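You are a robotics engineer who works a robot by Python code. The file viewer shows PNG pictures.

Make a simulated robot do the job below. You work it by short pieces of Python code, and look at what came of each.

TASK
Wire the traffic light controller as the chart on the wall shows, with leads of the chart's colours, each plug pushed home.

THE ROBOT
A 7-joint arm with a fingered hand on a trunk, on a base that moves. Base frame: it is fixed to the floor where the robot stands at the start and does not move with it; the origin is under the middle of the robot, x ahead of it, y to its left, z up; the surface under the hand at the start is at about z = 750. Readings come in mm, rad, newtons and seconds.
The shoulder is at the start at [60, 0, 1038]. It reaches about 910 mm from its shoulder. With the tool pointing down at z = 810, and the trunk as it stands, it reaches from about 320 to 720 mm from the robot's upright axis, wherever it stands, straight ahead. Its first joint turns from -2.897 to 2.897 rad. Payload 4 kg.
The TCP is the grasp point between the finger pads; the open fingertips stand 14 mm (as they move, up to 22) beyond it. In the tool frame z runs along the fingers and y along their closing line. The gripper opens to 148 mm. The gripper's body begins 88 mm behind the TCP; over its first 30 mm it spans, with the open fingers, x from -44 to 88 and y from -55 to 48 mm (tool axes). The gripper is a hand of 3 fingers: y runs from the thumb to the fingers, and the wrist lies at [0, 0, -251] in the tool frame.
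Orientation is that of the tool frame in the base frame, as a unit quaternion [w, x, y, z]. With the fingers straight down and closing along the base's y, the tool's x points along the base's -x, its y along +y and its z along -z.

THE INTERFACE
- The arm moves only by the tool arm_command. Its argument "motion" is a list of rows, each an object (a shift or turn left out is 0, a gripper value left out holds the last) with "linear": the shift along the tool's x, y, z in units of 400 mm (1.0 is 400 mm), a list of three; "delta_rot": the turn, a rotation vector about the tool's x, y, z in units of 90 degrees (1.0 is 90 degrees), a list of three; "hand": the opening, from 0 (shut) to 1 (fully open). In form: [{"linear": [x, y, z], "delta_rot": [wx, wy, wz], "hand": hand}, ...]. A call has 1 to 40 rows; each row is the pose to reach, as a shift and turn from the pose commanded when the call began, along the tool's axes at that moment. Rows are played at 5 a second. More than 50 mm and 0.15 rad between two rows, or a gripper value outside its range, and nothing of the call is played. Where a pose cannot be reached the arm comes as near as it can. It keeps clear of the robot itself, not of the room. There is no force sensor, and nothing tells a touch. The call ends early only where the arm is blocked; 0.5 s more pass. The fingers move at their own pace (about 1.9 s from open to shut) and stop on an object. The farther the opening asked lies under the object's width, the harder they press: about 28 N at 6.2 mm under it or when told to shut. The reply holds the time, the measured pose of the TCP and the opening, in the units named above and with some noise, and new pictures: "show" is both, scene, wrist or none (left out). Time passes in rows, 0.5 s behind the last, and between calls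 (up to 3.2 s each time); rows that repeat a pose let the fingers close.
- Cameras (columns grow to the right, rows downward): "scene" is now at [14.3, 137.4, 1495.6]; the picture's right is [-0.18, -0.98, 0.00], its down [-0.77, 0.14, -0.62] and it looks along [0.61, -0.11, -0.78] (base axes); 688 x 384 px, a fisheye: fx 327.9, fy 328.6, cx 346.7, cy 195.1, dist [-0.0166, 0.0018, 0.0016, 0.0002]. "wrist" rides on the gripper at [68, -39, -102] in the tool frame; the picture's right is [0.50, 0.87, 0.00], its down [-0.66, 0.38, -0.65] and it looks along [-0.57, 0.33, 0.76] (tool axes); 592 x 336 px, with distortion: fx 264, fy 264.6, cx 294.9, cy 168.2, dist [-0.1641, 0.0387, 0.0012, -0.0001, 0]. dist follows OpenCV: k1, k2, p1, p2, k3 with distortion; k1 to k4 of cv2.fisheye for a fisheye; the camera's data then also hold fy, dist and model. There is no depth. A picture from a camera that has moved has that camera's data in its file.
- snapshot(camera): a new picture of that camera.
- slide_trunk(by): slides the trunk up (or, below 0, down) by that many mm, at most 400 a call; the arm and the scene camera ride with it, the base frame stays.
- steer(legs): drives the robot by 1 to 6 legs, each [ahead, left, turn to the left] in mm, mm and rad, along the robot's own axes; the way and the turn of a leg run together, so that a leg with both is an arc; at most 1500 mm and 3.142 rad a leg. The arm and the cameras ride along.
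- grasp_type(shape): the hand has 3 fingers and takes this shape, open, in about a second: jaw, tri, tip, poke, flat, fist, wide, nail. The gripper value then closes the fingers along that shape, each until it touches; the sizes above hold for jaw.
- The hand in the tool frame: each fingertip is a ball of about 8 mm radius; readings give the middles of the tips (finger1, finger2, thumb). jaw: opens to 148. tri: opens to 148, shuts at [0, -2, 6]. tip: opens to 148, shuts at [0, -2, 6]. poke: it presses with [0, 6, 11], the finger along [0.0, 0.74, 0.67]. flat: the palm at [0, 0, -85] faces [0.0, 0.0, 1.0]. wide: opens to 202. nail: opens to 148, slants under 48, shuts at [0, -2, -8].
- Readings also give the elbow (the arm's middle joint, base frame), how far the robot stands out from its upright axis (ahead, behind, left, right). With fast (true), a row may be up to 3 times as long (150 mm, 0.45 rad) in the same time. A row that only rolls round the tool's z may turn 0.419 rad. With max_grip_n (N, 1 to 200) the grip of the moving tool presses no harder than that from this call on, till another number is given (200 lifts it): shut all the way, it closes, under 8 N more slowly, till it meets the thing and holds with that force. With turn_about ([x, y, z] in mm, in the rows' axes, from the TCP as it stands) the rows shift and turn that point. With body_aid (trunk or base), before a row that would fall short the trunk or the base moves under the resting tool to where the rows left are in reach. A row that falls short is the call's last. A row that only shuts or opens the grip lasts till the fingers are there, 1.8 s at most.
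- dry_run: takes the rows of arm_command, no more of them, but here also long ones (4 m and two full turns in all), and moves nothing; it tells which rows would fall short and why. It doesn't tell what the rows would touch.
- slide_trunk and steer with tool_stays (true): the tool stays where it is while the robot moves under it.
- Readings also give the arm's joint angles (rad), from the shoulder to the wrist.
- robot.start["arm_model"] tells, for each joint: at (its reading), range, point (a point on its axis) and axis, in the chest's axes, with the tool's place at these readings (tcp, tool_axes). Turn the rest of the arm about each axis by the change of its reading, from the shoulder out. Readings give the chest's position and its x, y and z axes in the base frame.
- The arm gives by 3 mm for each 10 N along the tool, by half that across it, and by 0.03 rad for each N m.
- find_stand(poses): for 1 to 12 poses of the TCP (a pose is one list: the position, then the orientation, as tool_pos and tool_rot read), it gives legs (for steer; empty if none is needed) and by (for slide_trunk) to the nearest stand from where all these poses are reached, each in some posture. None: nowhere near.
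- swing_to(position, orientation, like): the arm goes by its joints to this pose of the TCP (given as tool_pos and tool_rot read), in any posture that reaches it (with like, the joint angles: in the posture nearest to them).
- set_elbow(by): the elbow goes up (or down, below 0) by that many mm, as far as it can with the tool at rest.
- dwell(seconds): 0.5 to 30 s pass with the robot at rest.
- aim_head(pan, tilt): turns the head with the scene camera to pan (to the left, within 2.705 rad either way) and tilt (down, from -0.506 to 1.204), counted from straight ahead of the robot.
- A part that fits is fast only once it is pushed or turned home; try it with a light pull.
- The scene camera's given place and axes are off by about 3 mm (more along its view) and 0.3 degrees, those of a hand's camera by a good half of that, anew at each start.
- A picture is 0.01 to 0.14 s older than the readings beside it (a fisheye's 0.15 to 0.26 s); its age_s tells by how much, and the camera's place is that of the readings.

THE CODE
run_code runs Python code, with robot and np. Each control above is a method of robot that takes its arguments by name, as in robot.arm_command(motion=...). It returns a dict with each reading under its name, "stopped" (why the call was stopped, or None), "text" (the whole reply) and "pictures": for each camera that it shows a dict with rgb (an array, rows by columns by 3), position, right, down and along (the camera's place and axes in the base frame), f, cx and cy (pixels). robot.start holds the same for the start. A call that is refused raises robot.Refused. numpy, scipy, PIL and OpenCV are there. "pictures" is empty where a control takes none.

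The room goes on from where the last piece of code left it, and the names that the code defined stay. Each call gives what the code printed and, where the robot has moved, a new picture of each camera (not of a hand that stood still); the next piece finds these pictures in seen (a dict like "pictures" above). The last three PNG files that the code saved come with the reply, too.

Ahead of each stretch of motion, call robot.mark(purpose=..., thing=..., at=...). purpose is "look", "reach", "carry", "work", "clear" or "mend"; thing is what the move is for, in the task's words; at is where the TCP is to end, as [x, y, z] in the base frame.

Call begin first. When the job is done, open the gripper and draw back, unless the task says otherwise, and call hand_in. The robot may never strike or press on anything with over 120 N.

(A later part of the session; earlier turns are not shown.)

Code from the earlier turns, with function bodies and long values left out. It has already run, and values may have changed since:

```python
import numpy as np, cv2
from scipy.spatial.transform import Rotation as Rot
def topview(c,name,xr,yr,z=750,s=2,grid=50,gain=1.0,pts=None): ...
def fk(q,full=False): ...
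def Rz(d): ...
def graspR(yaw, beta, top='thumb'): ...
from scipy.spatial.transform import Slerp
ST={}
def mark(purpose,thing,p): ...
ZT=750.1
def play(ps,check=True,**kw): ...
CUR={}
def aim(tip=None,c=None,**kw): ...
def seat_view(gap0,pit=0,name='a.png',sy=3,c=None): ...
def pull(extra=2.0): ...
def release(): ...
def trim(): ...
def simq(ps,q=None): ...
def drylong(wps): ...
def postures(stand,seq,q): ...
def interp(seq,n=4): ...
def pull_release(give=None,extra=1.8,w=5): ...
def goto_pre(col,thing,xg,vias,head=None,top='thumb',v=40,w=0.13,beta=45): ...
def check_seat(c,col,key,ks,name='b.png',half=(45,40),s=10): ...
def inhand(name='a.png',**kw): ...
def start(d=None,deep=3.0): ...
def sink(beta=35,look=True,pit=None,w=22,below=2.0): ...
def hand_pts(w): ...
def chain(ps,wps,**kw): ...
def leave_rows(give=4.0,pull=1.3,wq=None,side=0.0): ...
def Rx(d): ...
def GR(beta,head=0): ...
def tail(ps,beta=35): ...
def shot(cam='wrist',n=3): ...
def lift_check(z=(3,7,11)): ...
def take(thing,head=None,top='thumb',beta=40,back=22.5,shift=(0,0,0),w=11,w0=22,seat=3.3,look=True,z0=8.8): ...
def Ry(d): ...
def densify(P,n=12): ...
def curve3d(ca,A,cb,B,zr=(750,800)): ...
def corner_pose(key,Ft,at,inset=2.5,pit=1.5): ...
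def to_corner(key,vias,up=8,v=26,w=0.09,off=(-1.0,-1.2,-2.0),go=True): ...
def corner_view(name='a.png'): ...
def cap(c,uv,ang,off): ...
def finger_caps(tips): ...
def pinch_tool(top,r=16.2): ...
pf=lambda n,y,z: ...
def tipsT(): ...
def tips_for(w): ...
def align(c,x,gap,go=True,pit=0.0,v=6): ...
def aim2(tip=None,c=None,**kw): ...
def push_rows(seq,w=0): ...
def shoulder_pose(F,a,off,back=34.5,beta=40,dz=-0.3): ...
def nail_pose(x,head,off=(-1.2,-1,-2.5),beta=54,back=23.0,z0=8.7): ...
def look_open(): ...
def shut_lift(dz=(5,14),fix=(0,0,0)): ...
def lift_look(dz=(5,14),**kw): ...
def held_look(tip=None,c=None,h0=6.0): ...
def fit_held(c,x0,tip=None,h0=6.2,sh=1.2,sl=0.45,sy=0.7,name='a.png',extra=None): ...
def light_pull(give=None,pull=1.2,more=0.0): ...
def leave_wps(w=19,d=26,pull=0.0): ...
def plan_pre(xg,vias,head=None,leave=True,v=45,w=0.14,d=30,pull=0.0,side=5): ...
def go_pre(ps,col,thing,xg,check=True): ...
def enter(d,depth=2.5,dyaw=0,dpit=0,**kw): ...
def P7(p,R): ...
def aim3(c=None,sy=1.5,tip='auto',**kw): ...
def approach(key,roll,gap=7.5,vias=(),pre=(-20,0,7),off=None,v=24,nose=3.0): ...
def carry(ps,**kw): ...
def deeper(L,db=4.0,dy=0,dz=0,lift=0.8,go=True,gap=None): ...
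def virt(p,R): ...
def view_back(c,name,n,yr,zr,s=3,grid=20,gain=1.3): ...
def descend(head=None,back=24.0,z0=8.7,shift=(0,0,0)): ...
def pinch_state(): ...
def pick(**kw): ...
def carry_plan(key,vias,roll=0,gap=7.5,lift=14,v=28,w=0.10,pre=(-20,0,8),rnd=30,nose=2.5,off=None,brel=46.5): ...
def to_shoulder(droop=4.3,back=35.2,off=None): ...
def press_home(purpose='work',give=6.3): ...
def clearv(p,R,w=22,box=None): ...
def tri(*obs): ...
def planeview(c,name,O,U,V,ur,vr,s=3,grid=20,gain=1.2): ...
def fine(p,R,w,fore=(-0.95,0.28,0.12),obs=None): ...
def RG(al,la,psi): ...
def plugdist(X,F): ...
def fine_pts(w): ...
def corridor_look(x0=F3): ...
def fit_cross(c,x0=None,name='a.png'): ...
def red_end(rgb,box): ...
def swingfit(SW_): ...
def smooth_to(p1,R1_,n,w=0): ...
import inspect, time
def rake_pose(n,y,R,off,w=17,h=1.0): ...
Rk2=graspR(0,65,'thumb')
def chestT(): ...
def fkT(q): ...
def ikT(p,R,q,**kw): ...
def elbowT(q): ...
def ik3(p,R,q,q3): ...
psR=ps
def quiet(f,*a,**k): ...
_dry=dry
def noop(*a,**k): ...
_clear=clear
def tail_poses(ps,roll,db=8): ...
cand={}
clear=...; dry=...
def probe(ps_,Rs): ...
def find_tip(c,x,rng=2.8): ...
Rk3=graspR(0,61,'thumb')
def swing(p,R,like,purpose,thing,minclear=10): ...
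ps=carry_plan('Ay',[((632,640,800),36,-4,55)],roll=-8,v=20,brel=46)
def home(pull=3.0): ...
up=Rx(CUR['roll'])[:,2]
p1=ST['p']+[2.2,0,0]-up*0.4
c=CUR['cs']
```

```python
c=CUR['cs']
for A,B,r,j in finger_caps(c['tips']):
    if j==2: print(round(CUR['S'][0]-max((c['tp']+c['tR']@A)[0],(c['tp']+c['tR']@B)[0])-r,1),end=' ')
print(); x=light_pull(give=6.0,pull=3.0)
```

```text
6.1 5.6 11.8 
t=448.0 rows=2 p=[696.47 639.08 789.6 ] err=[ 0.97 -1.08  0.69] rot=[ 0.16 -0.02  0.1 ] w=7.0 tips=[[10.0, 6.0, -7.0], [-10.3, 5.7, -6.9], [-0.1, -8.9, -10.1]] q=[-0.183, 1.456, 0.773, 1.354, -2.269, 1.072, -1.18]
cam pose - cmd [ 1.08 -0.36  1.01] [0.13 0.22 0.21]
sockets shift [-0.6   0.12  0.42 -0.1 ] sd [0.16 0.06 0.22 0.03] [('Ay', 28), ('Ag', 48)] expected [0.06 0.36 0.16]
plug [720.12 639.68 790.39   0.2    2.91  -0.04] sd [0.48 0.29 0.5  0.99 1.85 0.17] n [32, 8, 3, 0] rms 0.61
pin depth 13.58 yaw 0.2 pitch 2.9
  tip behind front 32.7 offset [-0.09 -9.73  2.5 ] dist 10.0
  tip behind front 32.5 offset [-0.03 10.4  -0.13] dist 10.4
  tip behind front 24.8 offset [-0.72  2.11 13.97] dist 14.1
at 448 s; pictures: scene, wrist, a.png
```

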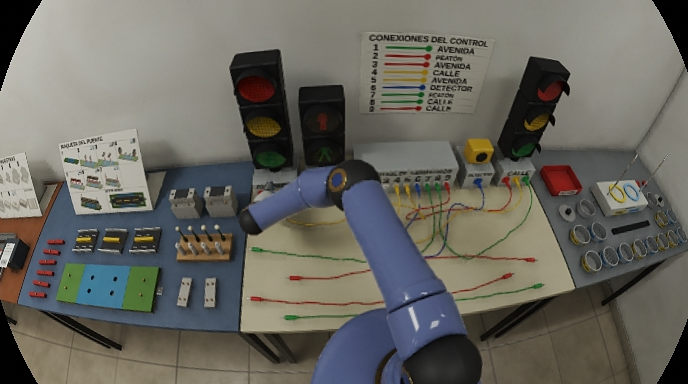

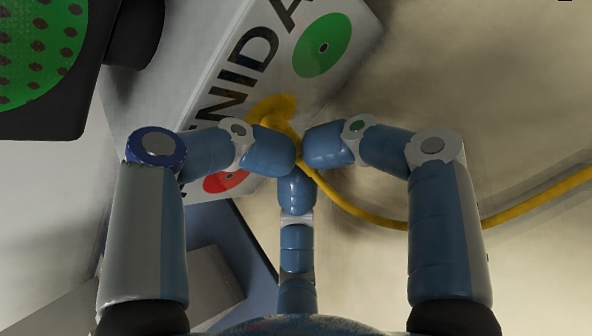

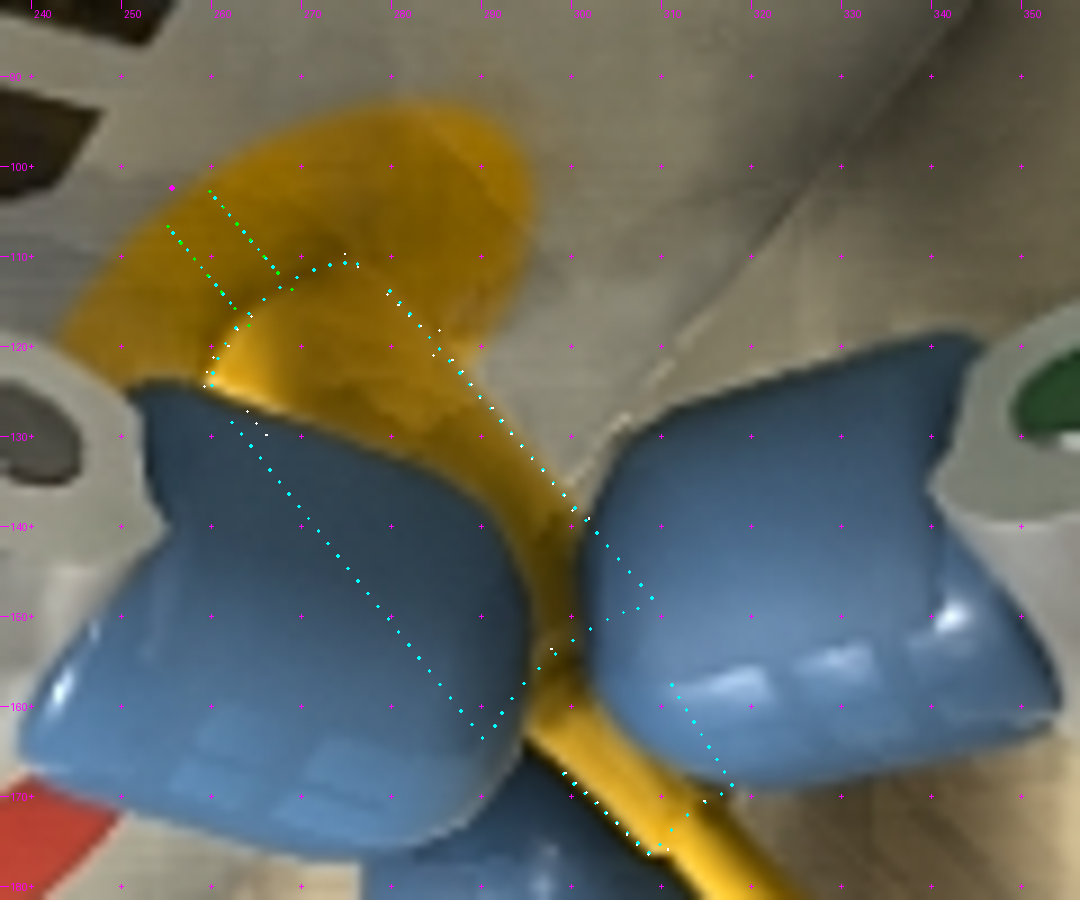

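```python
def swing_eval(qa,qt,w=22,n=30):
    P=[fkT(qa+(qt-qa)*f) for f in np.linspace(0,1,n)]; H=hand_pts(w)
    lo=[min((a+H[0]@B.T)[:,2]-H[1])-ZT for a,B in P]
    return P,np.array(lo)
def prepose(xg,up=12,side=3,d=22.5,head=None):
    pg,Rg=nail_pose(xg,xg[3] if head is None else head); return pg-Rg[:,2]*d+[0,0,up]+Rg[:,0]*side,Rg
def leave_path(extra=(),pull=0.0,v=30):
    r1,wp=leave_wps(pull=pull); r1=r1+[(0.5*(r1[-1][0]+wp[0]),wp[1],20)]
    return r1+chain(r1,[(wp[0],wp[1],22)]+list(extra),v=v,w=0.14,rnd=20),len(r1)+1
def realq(ps,q=None):
    q=np.array(ST['rd']['joint angles']) if q is None else q.copy(); out=[]
    for p,R,w in ps:
        r=ikT(p,R,q,it=16,mid=0.0); q=np.array(r[0]); out.append(q.copy())
    return np.array(out)
cs=shot('scene'); topview(cs,'t.png',(280,760),(-320,760),z=754,s=1.4)
xg=np.array([535,713,756.1,77,0.]); pB,Rg=prepose(xg)
lv,k=leave_path([(ST['p']+[-30,0,45],ST['R'],22)]); qa=realq(lv)[-1]; print(len(lv),k,lv[-1][0],qa)
for q3 in (0.3,0.1,-0.1,-0.3):
    qt,e=ik3(pB,Rg,[-0.5,1.1,q3,1.6,-1.6,-0.5,-2.3],q3); P,lo=swing_eval(qa,qt); print(qt.round(2),lo.min().round(1),np.array([a for a,B in P])[::6].round(0).tolist()); clear([(a,B,22) for a,B in P])
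```

```text
7 4 [665.5  640.15 833.91] [-0.15  1.34  0.82  1.54 -2.23  1.16 -1.14]
[-0.24  1.08  0.3   1.73 -1.53 -0.25 -2.56] -0.6 [[666.0, 640.0, 834.0], [631.0, 652.0, 791.0], [594.0, 661.0, 764.0], [562.0, 670.0, 755.0], [540.0, 681.0, 766.0]]
clear: [(44.5, 'hAVE', 'th.1', 0), (45.3, 'AVE', 'th.0', 0), (93.9, 'PEA', 'f1.1', 0), (111.6, 'hPEA', 'f1.1', 0)]
[-0.39  1.05  0.1   1.73 -1.45 -0.4  -2.52] -13.0 [[666.0, 640.0, 834.0], [624.0, 654.0, 782.0], [583.0, 661.0, 750.0], [550.0, 668.0, 743.0], [533.0, 679.0, 759.0]]
clear: [(44.5, 'hAVE', 'th.1', 0), (45.3, 'AVE', 'th.0', 0), (93.9, 'PEA', 'f1.1', 0), (111.6, 'hPEA', 'f1.1', 0)]
[-0.55  1.05 -0.1   1.73 -1.38 -0.54 -2.47] -29.0 [[666.0, 640.0, 834.0], [616.0, 656.0, 771.0], [570.0, 659.0, 734.0], [538.0, 663.0, 727.0], [527.0, 675.0, 749.0]]
clear: [(44.5, 'hAVE', 'th.1', 0), (45.3, 'AVE', 'th.0', 0), (93.9, 'PEA', 'f1.1', 0), (111.6, 'hPEA', 'f1.1', 0)]
[-0.71  1.08 -0.3   1.73 -1.31 -0.68 -2.41] -48.2 [[666.0, 640.0, 834.0], [606.0, 655.0, 757.0], [555.0, 654.0, 714.0], [524.0, 654.0, 708.0], [520.0, 669.0, 737.0]]
clear: [(44.5, 'hAVE', 'th.1', 0), (45.3, 'AVE', 'th.0', 0), (93.9, 'PEA', 'f1.1', 0), (111.6, 'hPEA', 'f1.1', 0)]
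at 448 s; pictures: t.png
```

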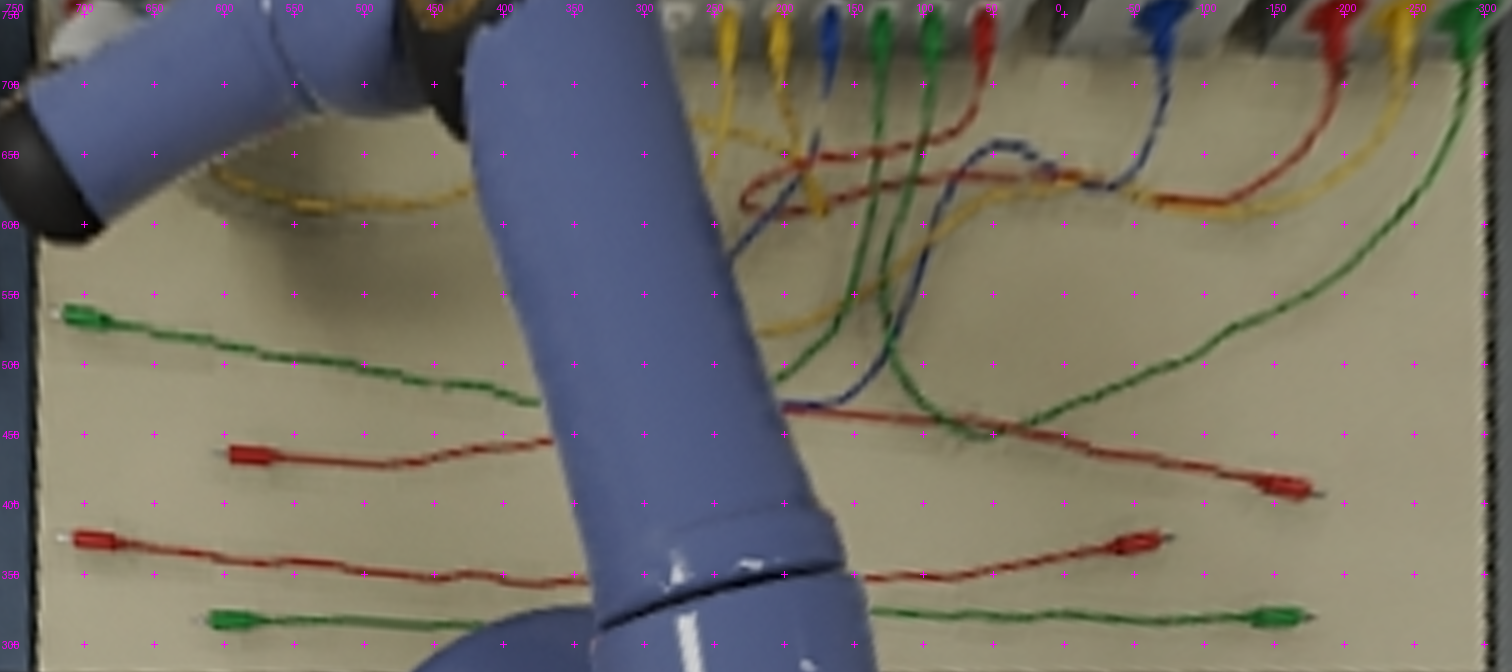

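```python
JRr=np.array(robot.start['arm_model']['range'])
def ik_w(ps,q,k=3.0,lam=0.02,g=0.0,sub=2,W=None,lim=0.0):
    ch,Rc=chestT(); q=np.array(q,float); out=[]; W=np.array([1,1,1,1,k,k,k]) if W is None else W
    pa,Ra=fkT(q)
    for p,R,w in ps:
        sl=Slerp([0,1],Rot.from_matrix([Ra,R]))
        for s in range(1,sub+1):
            pt=Rc.T@(pa+(p-pa)*s/sub-ch); Rt=Rc.T@sl(s/sub).as_matrix()
            for it in range(5):
                pc,Rcc,P,A=fk(q,True); e=np.r_[(pt-pc)/1000,0.3*Rot.from_matrix(Rt@Rcc.T).as_rotvec()]
                J=np.vstack([np.cross(A,pc-P).T/1000,0.3*A.T]); Ww=W.copy().astype(float)
                for rep in range(2):
                    Ji=(Ww[:,None]*J.T)@np.linalg.inv((J*Ww)@J.T+lam**2*np.eye(6)); dq=Ji@e
                    if it==0 and g: dq+=(np.eye(7)-Ji@J)@(g*(JRr.mean(1)-q)/(np.ptp(JRr,axis=1)/2)**2)
                    hit=((q+dq>JRr[:,1])|(q+dq<JRr[:,0]))
                    if not hit.any(): break
                    Ww[hit]=1e-6
                q=np.clip(q+dq,JRr[:,0],JRr[:,1])
        pa,Ra=p,R; out.append(np.r_[q,np.linalg.norm(e)*1000])
    return np.array(out)
def mk(p0,R0,wps,**kw): return chain([(np.array(p0,float),R0,0)],wps,**kw)
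p1=np.array([607.7,393.9,755.0]); pB1,Rg1=prepose(np.array([650,501,756.1,50,0.]),up=9,side=5)
M1=mk(p1,Rk2,[(p1+[4,0,16],Rk2,0),(p1+[8,35,34],graspR(25,60,'thumb'),0),(pB1,Rg1,0)],v=30,w=0.14,rnd=30)
p5=np.array([613.6,565,756.2]); pB5,Rg5=prepose(np.array([636,662,756.1,62,0.]),up=9,side=5)
M5=mk(p5,Rk3,[(p5+[4,0,16],Rk3,0),(p5+[4,35,34],graspR(28,60,'thumb'),0),(pB5,Rg5,0)],v=30,w=0.14,rnd=30)
p6=np.array([684.7,260,806.3]); R6=Rx(-27)@graspR(0,40,'thumb')
M6=mk(p6,R6,[(np.array([655,380,825.]),Rx(-15)@graspR(0,52,'thumb'),10),(np.array([660,515,802.]),Rk3,0),(np.array([675,556,775.6]),Rk3,0)],v=45,w=0.14,rnd=30)
DATA=[(M1,[-0.003,1.025,0.152,1.908,-2.512,0.276,-0.579],[0.422,1.19,0.621,1.765,-2.88,0.059,-1.379]),
(psR,[0.141,1.126,0.26,1.702,-1.429,-0.281,-2.651],[0.756,1.285,0.072,1.318,-1.656,-0.733,-1.803]),
(cand['B1',-27],[0.272,1.094,0.23,1.784,-2.124,-0.504,-2.536],[0.663,1.365,0.738,1.857,-2.721,1.072,-1.452]),
(ps,[-0.134,1.239,0.298,1.4,-2.187,-0.316,-1.946],[-0.169,1.461,0.813,1.365,-2.215,1.086,-1.237]),
(M5,[0.232,1.536,1.038,1.695,-2.189,1.072,-1.36],[0.271,1.433,0.935,1.541,-1.567,0.326,-2.883]),
(M6,[0.674,1.363,0.752,1.897,-2.777,1.108,-1.428],[0.227,1.538,1.073,1.499,-2.075,0.998,-1.571])]
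print([d[2][2] for d in DATA])
for k_ in (1,2,4,10):
  for lam in (0.003,0.03):
    print(k_,lam,[round(float(ik_w(m,qa_,k=k_,lam=lam)[-1,2]),2) for m,qa_,qb_ in DATA])
```

```text
[0.621, 0.072, 0.738, 0.813, 0.935, 1.073]
1 0.003 [0.62, 0.08, 0.66, 0.83, 0.95, 1.08]
1 0.03 [0.62, 0.08, 0.63, 0.81, 0.95, 1.08]
2 0.003 [0.62, 0.01, 0.56, 0.81, 0.98, 1.05]
2 0.03 [0.62, 0.01, 0.54, 0.79, 0.98, 1.05]
4 0.003 [0.62, -0.03, 0.47, 0.79, 1.0, 1.02]
4 0.03 [0.62, -0.04, 0.45, 0.77, 1.0, 1.02]
10 0.003 [0.62, -0.07, 0.37, 0.73, 1.02, 1.0]
10 0.03 [0.62, -0.07, 0.36, 0.73, 1.02, 1.0]
at 448 s; pictures: none, as the robot has not moved
```

```python
def simq(ps,q=None): return ik_w(ps,ST['rd']['joint angles'] if q is None else q[:7],k=1,lam=0.003,sub=2)
def margin(Q): return float(np.minimum(Q[:,:7]-JRr[:,0],JRr[:,1]-Q[:,:7]).min())
def HR(h,r,b): return Rz(h)@Rx(r)@graspR(0,b,'thumb')
import itertools
def search_pre(xg,pv,H,Rl,B,top=6,**kw):
    global dry,clear,simq
    _s=simq; pg,Rg=nail_pose(xg,xg[3]); res=[]
    for h,r,b in itertools.product(H,Rl,B):
        dry=noop; clear=noop; simq=lambda ps,q=None:np.zeros((1,8))
        try: ps=quiet(plan_pre,xg,[(p,HR(h,r,b) if a is None else HR(*a),0) for p,a in pv],**kw)
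        finally: dry=_dry; clear=_clear; simq=_s
        Q=simq(ps+[(pg,Rg,22)]); tr=np.abs(np.diff(Q[:,:7],axis=0)).max(1)
        res.append((round(min(margin(Q[CUR['nl']+2:]),0.35)-0.02*tr.sum()-0.2*tr.max()-Q[:,7].max()*0.1,3),(h,r,b),len(ps),round(margin(Q[CUR['nl']+2:]),2),round(tr.max(),2),Q[-1,:7].round(2).tolist()))
    res.sort(key=lambda t:-t[0])
    for r in res[:top]: print(r)
    return res
xg=np.array([535,713,756.1,77,0.])
t0=time.time(); res=search_pre(xg,[((600,660,835),None)],(15,30,45),(0,15,30),(35,45,55,70)); print(time.time()-t0)
```

```text
(np.float64(0.298), (30, 0, 55), 16, 0.56, np.float64(0.13), [-0.04, 1.27, 0.61, 1.66, -2.31, 0.01, -2.0])
(np.float64(0.295), (45, 0, 55), 16, 0.56, np.float64(0.14), [-0.04, 1.27, 0.61, 1.66, -2.3, 0.01, -2.01])
(np.float64(0.293), (15, 0, 55), 16, 0.54, np.float64(0.14), [-0.04, 1.27, 0.61, 1.66, -2.32, 0.01, -1.99])
(np.float64(0.292), (30, 15, 55), 17, 0.43, np.float64(0.16), [-0.04, 1.27, 0.6, 1.66, -2.43, 0.0, -1.87])
(np.float64(0.281), (15, 15, 55), 18, 0.33, np.float64(0.11), [-0.04, 1.27, 0.6, 1.66, -2.53, 0.0, -1.78])
(np.float64(0.267), (45, 15, 55), 17, 0.55, np.float64(0.25), [-0.04, 1.27, 0.61, 1.66, -2.27, 0.01, -2.04])
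4.972162485122681
at 448 s; pictures: none, as the robot has not moved
```

```python
ps=plan_pre(xg,[((600,660,830),HR(30,0,55),0)],pull=1.0)
_=go_pre(ps,'green','green lead',xg)
```

```text
clear: [(29.0, 'table', 'f1.1', 11), (30.9, 'AVE', 'th.1', 0), (38.2, 'hAVE', 'th.1', 0), (89.8, 'PEA', 'f1.1', 0)]
17 rows; every row is in reach
fingertips at the last pose, as now bent (base frame): [[744.0, 451.0, 789.0], [727.0, 462.0, 789.0], [741.0, 465.0, 801.0]]
q range [-0.19  1.18  0.59  1.35 -2.31 -0.03 -1.97  0.  ] [ 0.1   1.46  0.86  1.81 -2.17  1.1  -1.17  0.  ]
t=449.6 rows=5 p=[683.7  642.81 808.  ] err=[-0.03 -0.19  0.48] rot=[ 0.01 -0.12  0.3 ] w=21.4 tips=[[16.2, 9.2, -8.2], [-17.3, 10.1, -8.4], [0.9, -19.1, -8.5]] q=[-0.166, 1.401, 0.794, 1.438, -2.255, 1.103, -1.175]
cam pose - cmd [ 0.4  -1.74 -0.31] [ 0.01 -0.01  0.33]
sockets shift [-0.97 -0.9  -0.52 -0.12] sd [0.16 0.06 0.23 0.04] [('Ay', 35), ('Ag', 48)] expected [ 0.22 -0.78 -0.39]
plug [719.13 638.97 789.67   1.01   2.09   0.25] sd [0.31 0.16 0.32 0.49 0.93 0.09] n [57, 10, 11, 0] rms 0.48
Ay gap to the face 1.04
t=452.3 rows=12 p=[535.67 690.5  787.4 ] err=[-0.18  0.28  0.59] rot=[-0.12 -0.36  0.01] w=21.6 tips=[[16.2, 9.2, -8.2], [-17.3, 10.1, -8.4], [0.9, -19.1, -8.5]] q=[-0.009, 1.183, 0.597, 1.723, -2.325, -0.021, -1.963]
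cam pose - cmd [-0.22 -0.17  0.35] [-0.27 -0.14  0.21]
plug [533.98 711.64 755.99  79.1   -0.02   0.09] sd [0.19 0.22 0.39 0.47 0.69 0.1 ] n [43, 13, 1, 18] rms 0.31
at 452 s; pictures: scene, wrist, b.png, a.png
```

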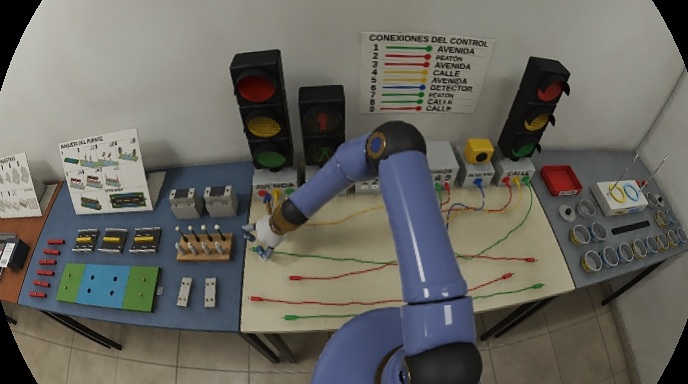

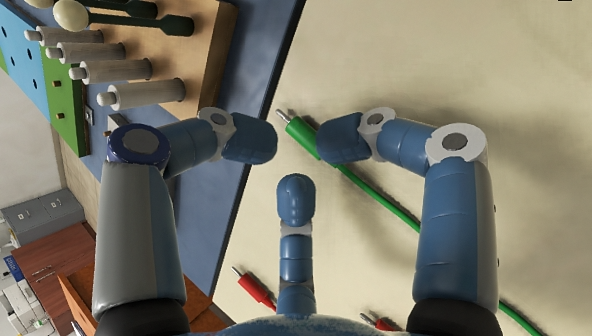

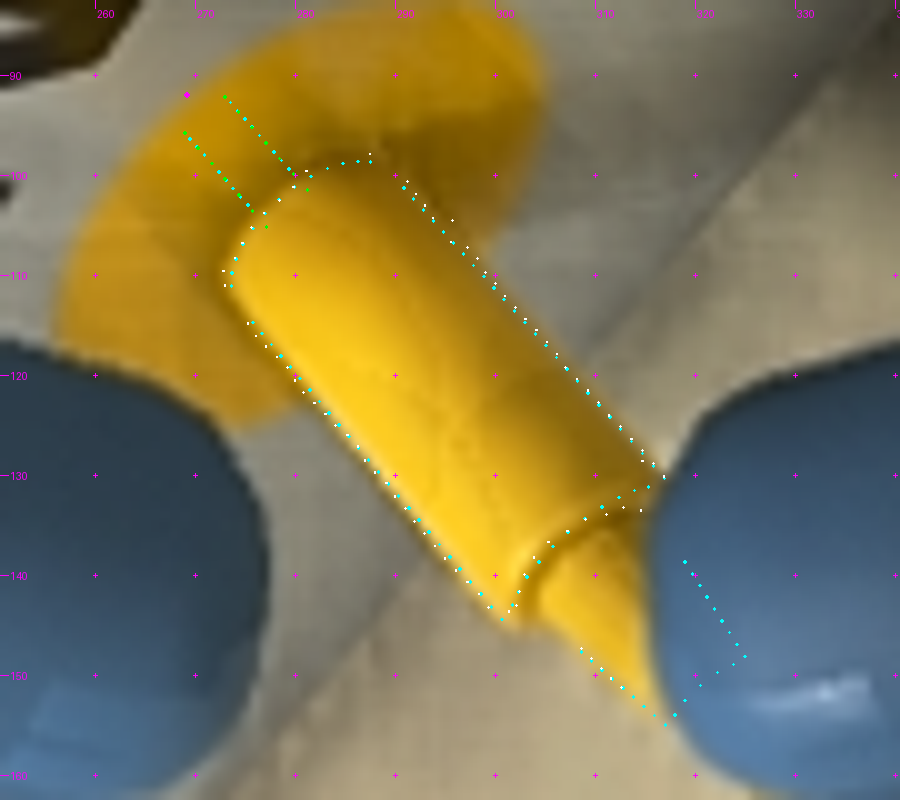

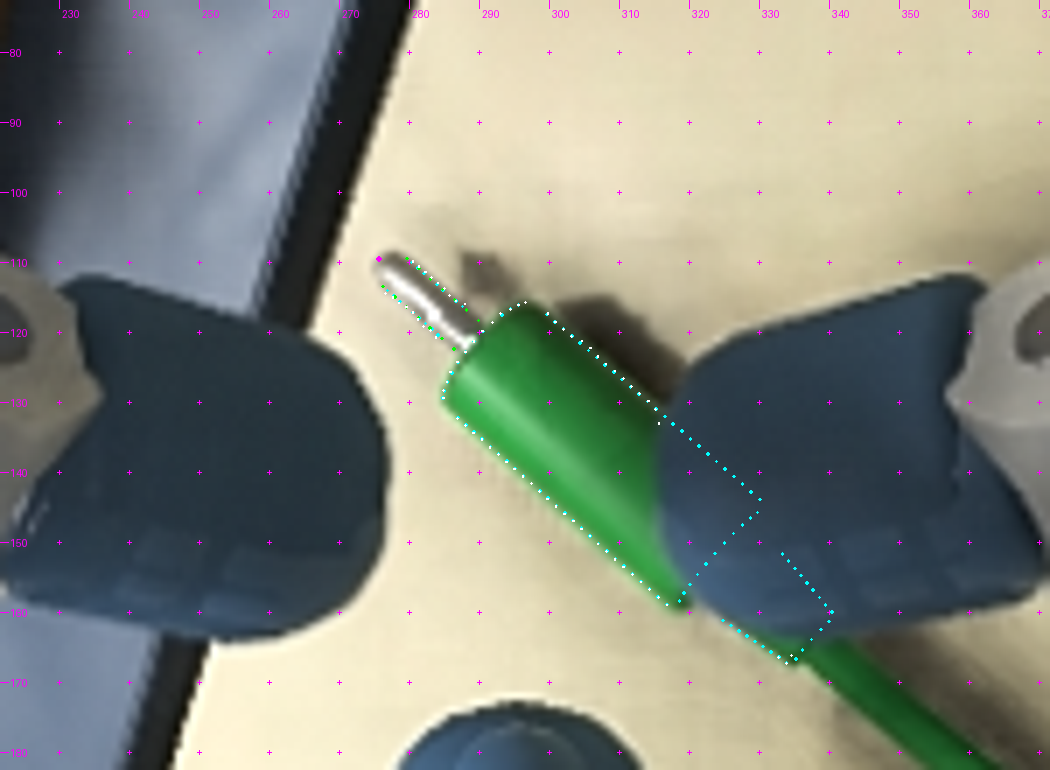

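```python
x=pick(); print(x)
```

```text
clear: [(95.2, 'Ay', 'cam', 0), (109.3, 'AVE', 'cam', 0)]
t=454.0 rows=6 p=[531.97 700.01 757.9 ] err=[-0.14 -0.98  1.27] rot=[-0.2  -0.18 -0.01] w=21.6 tips=[[16.7, 8.7, -7.8], [-17.5, 8.4, -7.5], [0.9, -19.1, -8.5]] q=[-0.042, 1.264, 0.583, 1.653, -2.346, -0.031, -1.99]
cam pose - cmd [-0.71 -1.36  1.73] [-0.26 -0.05  0.04]
plug [534.03 711.03 755.95  78.61   0.14   0.15] sd [0.27 0.2  0.47 0.45 0.66 0.1 ] n [57, 8, 16, 9] rms 0.42
  tip behind front 23.2 offset [16.15 -3.26  3.75] dist 16.9
  tip behind front 23.1 offset [-17.38   3.49   3.62] dist 18.1
  tip behind front 1.1 offset [ 0.43 -0.14 20.48] dist 20.5
pinch: back 23.1 left 0.6 height 9.5
nominal pinch 23.9 0.2 9.3
t=454.7 rows=1 p=[532.39 699.74 757.3 ] err=[ 0.14 -1.17  1.87] rot=[-0.2  -0.18 -0.01] w=10.8 tips=[[11.9, 6.3, -8.7], [-13.0, 6.3, -8.2], [0.5, -12.8, -7.7]] q=[-0.042, 1.267, 0.583, 1.649, -2.346, -0.031, -1.991]
cam pose - cmd [ 0.86 -0.7   2.15] [-0.27 -0.03  0.09]
plug [535.28 711.85 756.01  77.64   1.4    0.08] sd [0.39 0.3  0.68 1.18 1.89 0.13] n [44, 4, 10, 10] rms 0.46
  tip behind front 21.6 offset [12.22 -2.81  5.49] dist 13.7
  tip behind front 22.0 offset [-12.1    2.52   5.06] dist 13.4
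  tip behind front 5.6 offset [ 0.6  -0.52 15.43] dist 15.4
t=455.6 rows=2 p=[532.17 699.76 771.  ] err=[-0.08 -1.14  0.37] rot=[-0.2  -0.14 -0.12] w=10.3 tips=[[11.9, 6.3, -8.7], [-13.3, 5.5, -8.0], [-0.1, -11.2, -9.4]] q=[-0.044, 1.227, 0.581, 1.676, -2.335, -0.038, -1.979]
cam pose - cmd [-0.73 -0.86 -0.23] [-0.23 -0.03  0.06]
plug [533.32 712.18 767.35  78.66  -5.47   0.12] sd [0.3  0.2  0.52 0.54 0.86 0.11] n [41, 5, 11, 15] rms 0.5
held: back 22.4 lat 0.2 up -4.2 yaw -0.5 pitch -5.2 tip in tool [ -0.39 -18.68  18.88]
[533.32 712.18 767.35  78.66  -5.47   0.12]
at 456 s; pictures: scene, wrist, b.png, a.png
```

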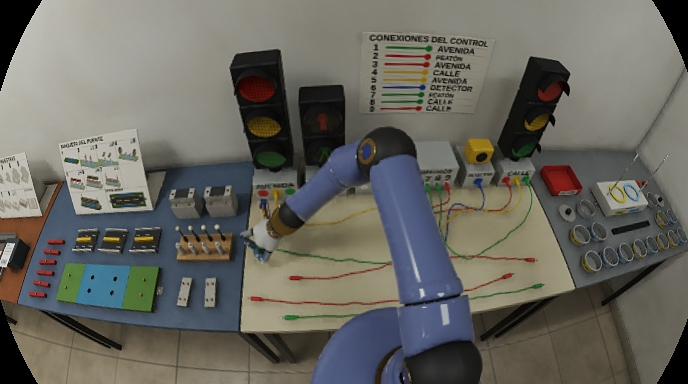

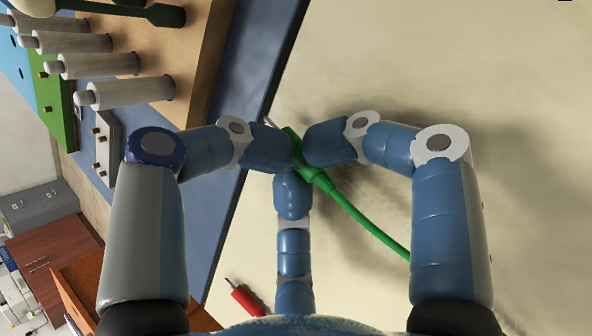

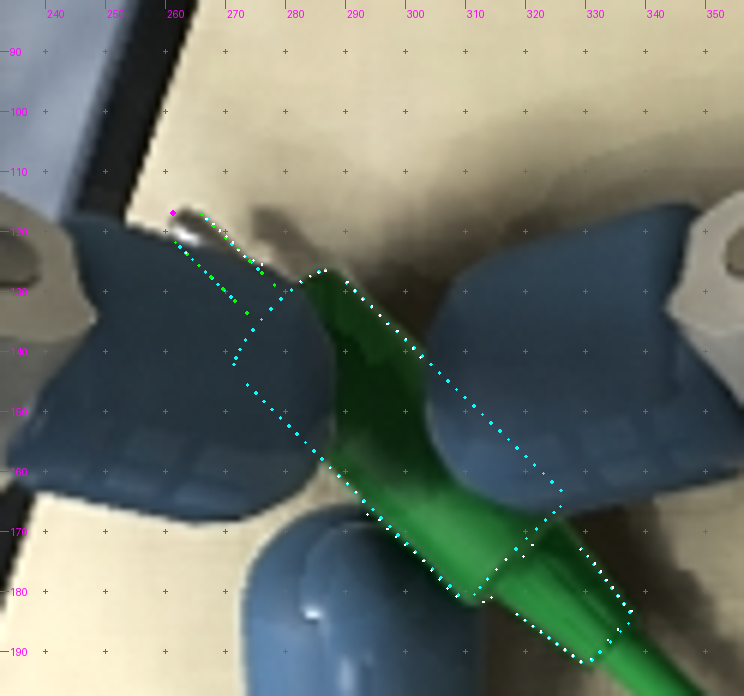

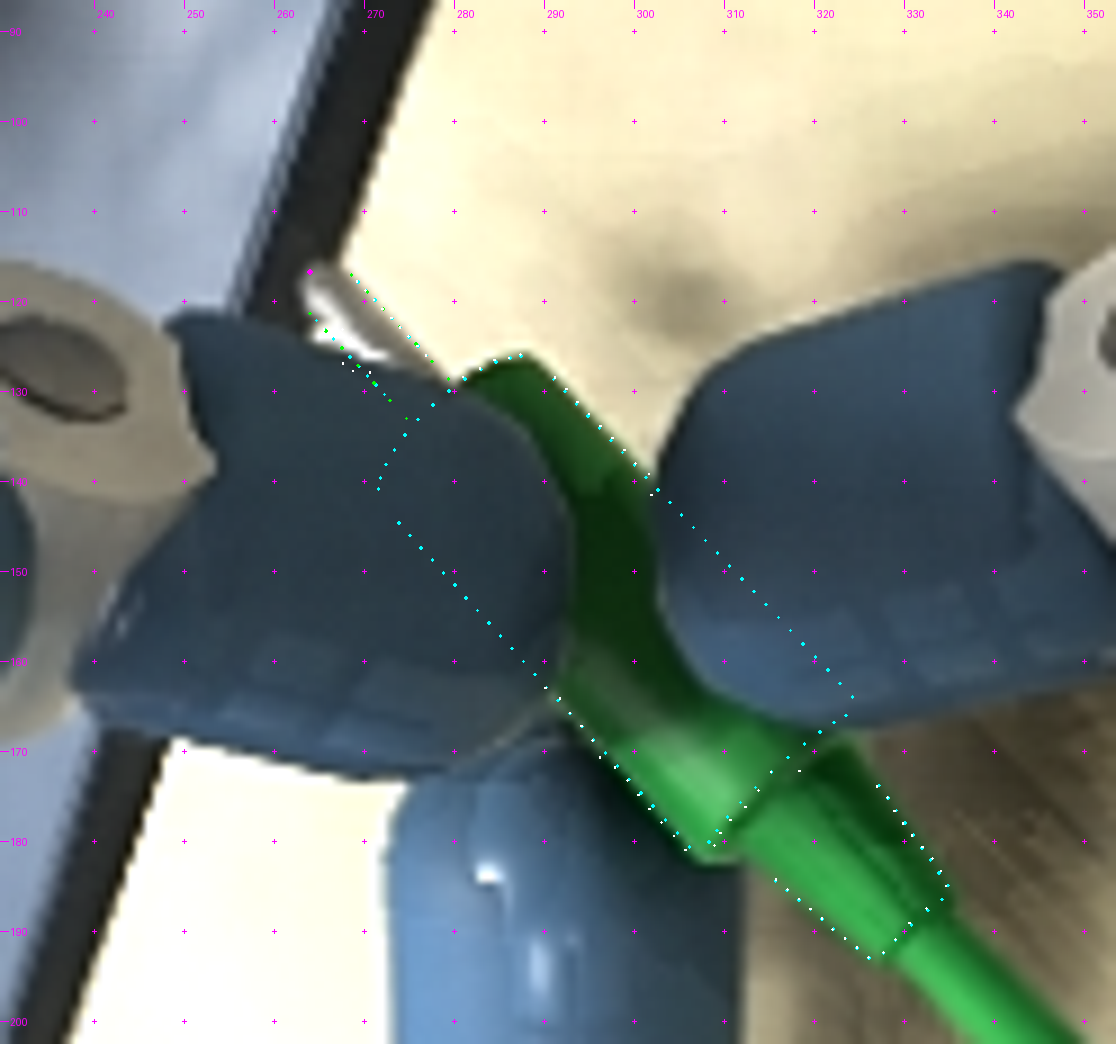

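```python
CUR['ks']=['Pg']
ps=carry_plan('Pg',[((572,660,820),60,-3,56),((625,540,848),24,-12,54)],roll=-15,v=25,brel=45.5)
Q=simq(ps+tail_poses(ps,-15,6)); print(Q[::2]); print(margin(Q))
```

```text
pI [686.77 452.99 792.74]
clear: [(17.2, 'PEA', 'th.1', 17), (21.1, 'table', 'f2.0', 0), (33.4, 'hPEA', 'th.2', 17), (56.5, 'CTL', 'f1.1', 17)]
18 rows; every row is in reach
fingertips at the last pose, as now bent (base frame): [[787.0, 182.0, 797.0], [796.0, 205.0, 791.0], [802.0, 193.0, 807.0]]
q range [-0.04  1.08  0.58  1.69 -2.43 -0.05 -1.97  0.  ] [ 0.2   1.3   0.79  1.95 -2.24  1.07 -1.14  0.  ] end [ 0.19  1.3   0.69  1.76 -2.43  1.05 -1.15  0.  ]
[[-0.04  1.21  0.58  1.69 -2.33 -0.05 -1.97  0.  ]
 [ 0.    1.15  0.62  1.76 -2.28  0.06 -1.92  0.  ]
 [ 0.07  1.11  0.69  1.82 -2.24  0.23 -1.84  0.  ]
 [ 0.14  1.11  0.76  1.89 -2.27  0.42 -1.72  0.  ]
 [ 0.18  1.09  0.78  1.93 -2.28  0.59 -1.6   0.  ]
 [ 0.19  1.08  0.79  1.95 -2.25  0.73 -1.49  0.  ]
 [ 0.2   1.13  0.77  1.94 -2.32  0.88 -1.34  0.  ]
 [ 0.2   1.22  0.72  1.89 -2.4   1.03 -1.19  0.  ]
 [ 0.19  1.3   0.69  1.78 -2.43  1.07 -1.14  0.  ]
 [ 0.19  1.31  0.69  1.74 -2.42  1.04 -1.17  0.  ]
 [ 0.18  1.34  0.66  1.73 -2.57  1.09 -1.08  0.  ]
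 [ 0.18  1.36  0.66  1.71 -2.57  1.09 -1.08  0.  ]]
0.2778082943655802
at 456 s; pictures: scene, wrist
```

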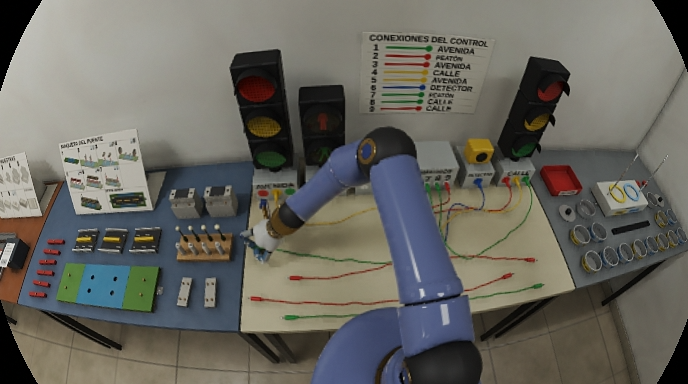

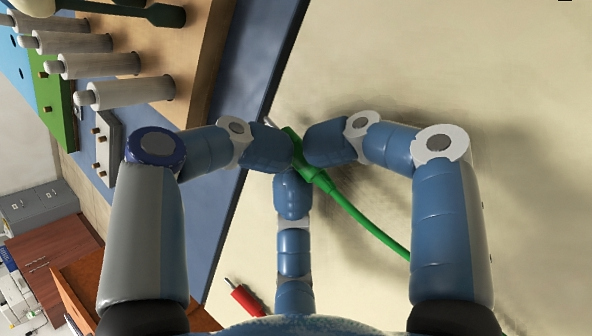

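```python
CUR['ks']=['Pg','s1']
d=carry(ps)
```

```text
t=459.8 rows=18 p=[686.37 451.24 793.1 ] err=[-0.4  -1.75  0.36] rot=[ 0.22 -0.04  0.02] w=9.3 tips=[[10.4, 5.7, -8.2], [-11.4, 6.8, -8.7], [0.2, -10.7, -10.6]] q=[0.188, 1.309, 0.693, 1.756, -2.429, 1.052, -1.155]
cam pose - cmd [-0.59 -0.02  0.59] [ 0.25 -0.13  0.1 ]
plug [698.44 452.64 792.54  -1.66   3.3    0.11] sd [0.24 0.2  0.57 0.48 1.32 0.11] n [37, 6, 11, 15] rms 0.51
held: back 22.6 lat 0.5 up -3.1 yaw -2.5 pitch -8.3 tip in tool [  0.74 -17.71  19.34]
tip edge at -0.3 strength 37 others []
sockets shift [-1.01  1.14 -0.79 -0.02] sd [0.31 0.14 0.44 0.05] [('Pg', 34)] expected [-0.09  0.86  0.11]
plug [698.39 452.82 792.09  -1.06   1.77   0.14] sd [0.24 0.17 0.47 0.3  0.76 0.11] n [37, 6, 11, 15] rms 0.56
held: back 22.6 lat 0.4 up -2.9 yaw -1.5 pitch -9.7 tip in tool [  0.22 -17.17  19.82]
hole - pin tip [ 7.92 -0.06 -3.21] plug yaw,pitch [-1.06  1.77]
at 460 s; pictures: scene, wrist, a.png
```

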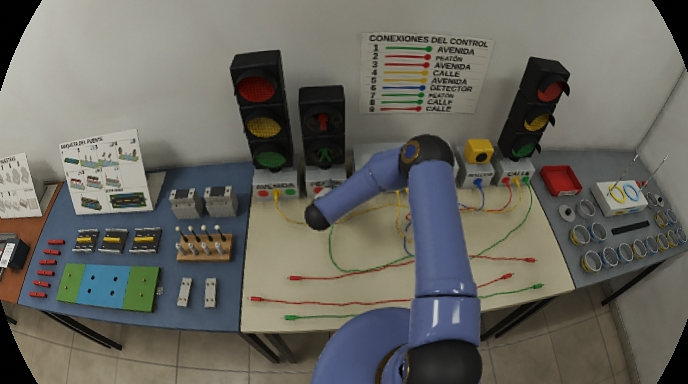

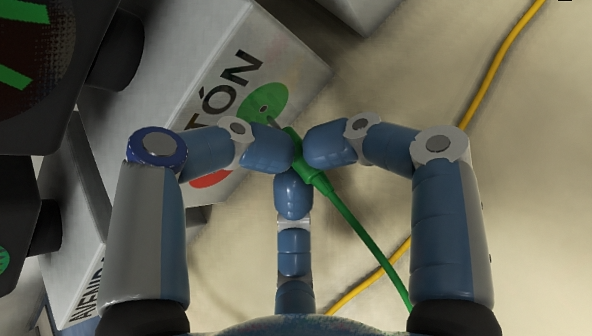

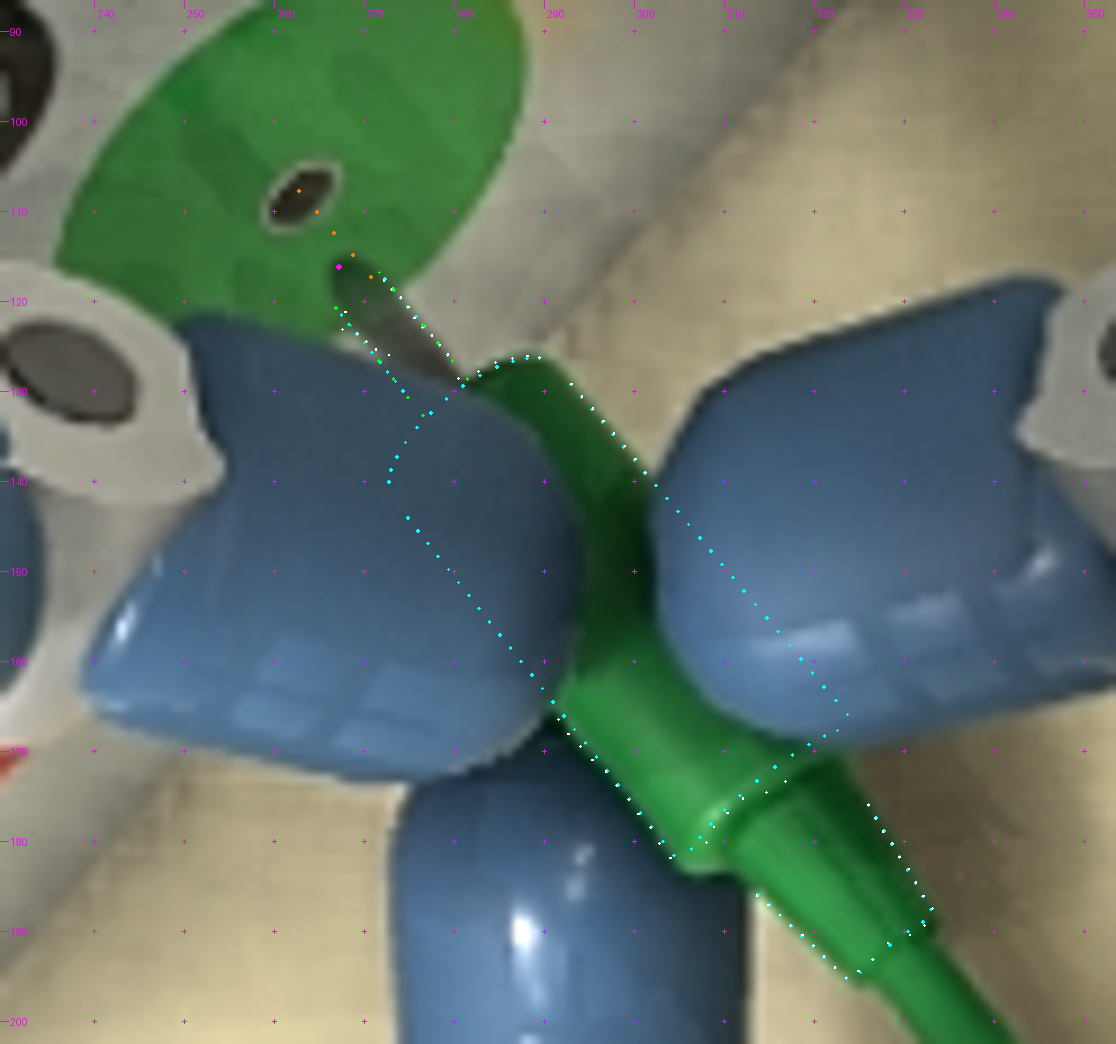

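```python
CUR['ks']=['Pg']
d=enter(d,depth=2.2,dyaw=0.7,dpit=-0.3,sy=2)
```

```text
clear: [(7.6, 'PEA', 'th.1', 0), (24.2, 'hPEA', 'th.2', 0)]
t=461.0 rows=4 p=[695.81 452.78 788.7 ] err=[-1.08  0.17 -0.97] rot=[ 0.28  0.14 -0.23] w=9.0 tips=[[11.1, 5.6, -9.7], [-12.0, 6.3, -9.0], [0.0, -10.9, -9.6]] q=[0.195, 1.316, 0.7, 1.719, -2.416, 1.021, -1.196]
cam pose - cmd [-0.56  1.04 -0.08] [ 0.29  0.26 -0.1 ]
sockets shift [-1.39  1.85 -0.61 -0.01] sd [0.32 0.15 0.52 0.06] [('Pg', 28)] expected [0.26 0.44 0.44]
plug [708.22 453.42 789.14  -1.13   2.96   0.09] sd [0.25 0.21 0.61 0.5  1.35 0.11] n [39, 5, 12, 16] rms 0.57
held: back 22.6 lat 0.4 up -3.6 yaw -2.6 pitch -8.0 tip in tool [  0.88 -17.86  18.7 ]
hole - pin tip [-2.28  0.07 -0.36] plug yaw,pitch [-1.13  2.96]
at 461 s; pictures: scene, wrist, a.png
```

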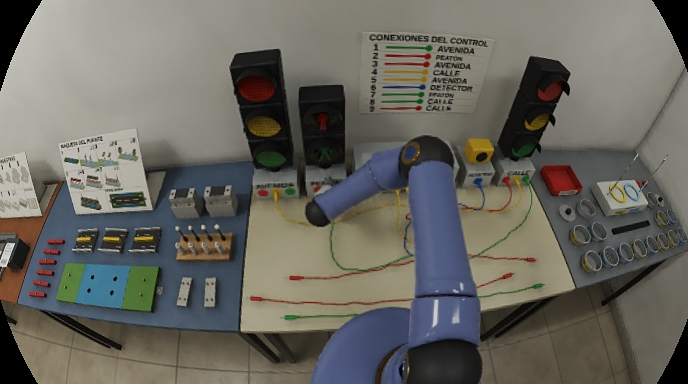

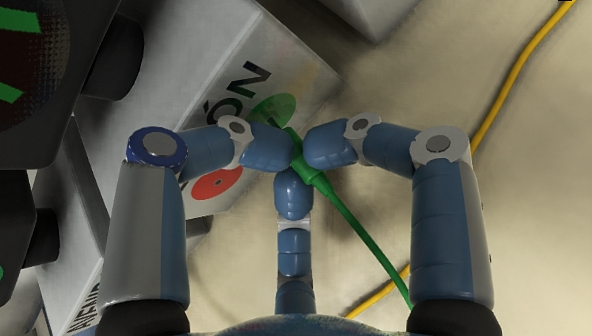

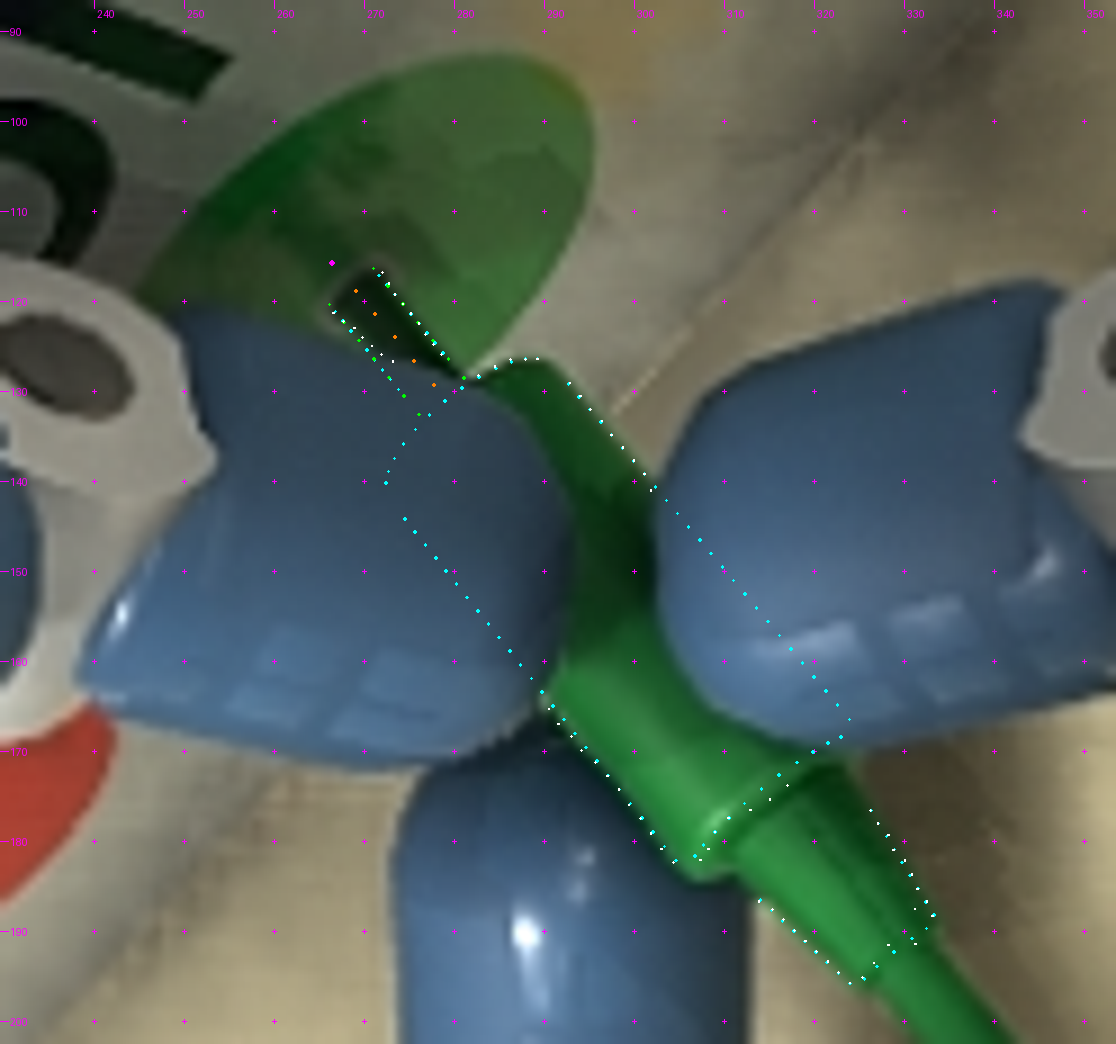

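```python
x=deeper(6.2,6,0,0,lift=0.8)
```

```text
clear: [(5.2, 'PEA', 'th.1', 0), (24.9, 'hPEA', 'th.2', 0), (44.5, 'CTL', 'f1.1', 0)]
t=462.2 rows=3 p=[701.94 452.04 791.  ] err=[-0.92 -0.83 -0.42] rot=[0.22 0.02 0.02] w=9.7 tips=[[10.5, 6.8, -8.1], [-12.7, 6.7, -9.1], [0.3, -8.3, -10.8]] q=[0.192, 1.346, 0.668, 1.738, -2.578, 1.084, -1.087]
cam pose - cmd [-1.64 -0.77 -1.41] [ 0.27  0.05 -0.02]
sockets shift [-1.42  0.32 -1.41 -0.01] sd [0.37 0.16 0.52 0.06] [('Pg', 27)] expected [-0.36  0.03 -0.49]
plug [713.06 451.93 788.39  -1.22   3.8    0.18] sd [0.49 0.25 0.56 0.68 1.76 0.13] n [35, 7, 10, 8] rms 0.5
pin depth 7.14 yaw -1.2 pitch 3.8
  tip behind front 21.7 offset [ -0.58 -10.71   5.27] dist 12.0
  tip behind front 23.6 offset [ 0.24 11.84  0.13] dist 11.8
  tip behind front 14.5 offset [-0.96  2.88 15.37] dist 15.7
at 462 s; pictures: scene, wrist, a.png
```

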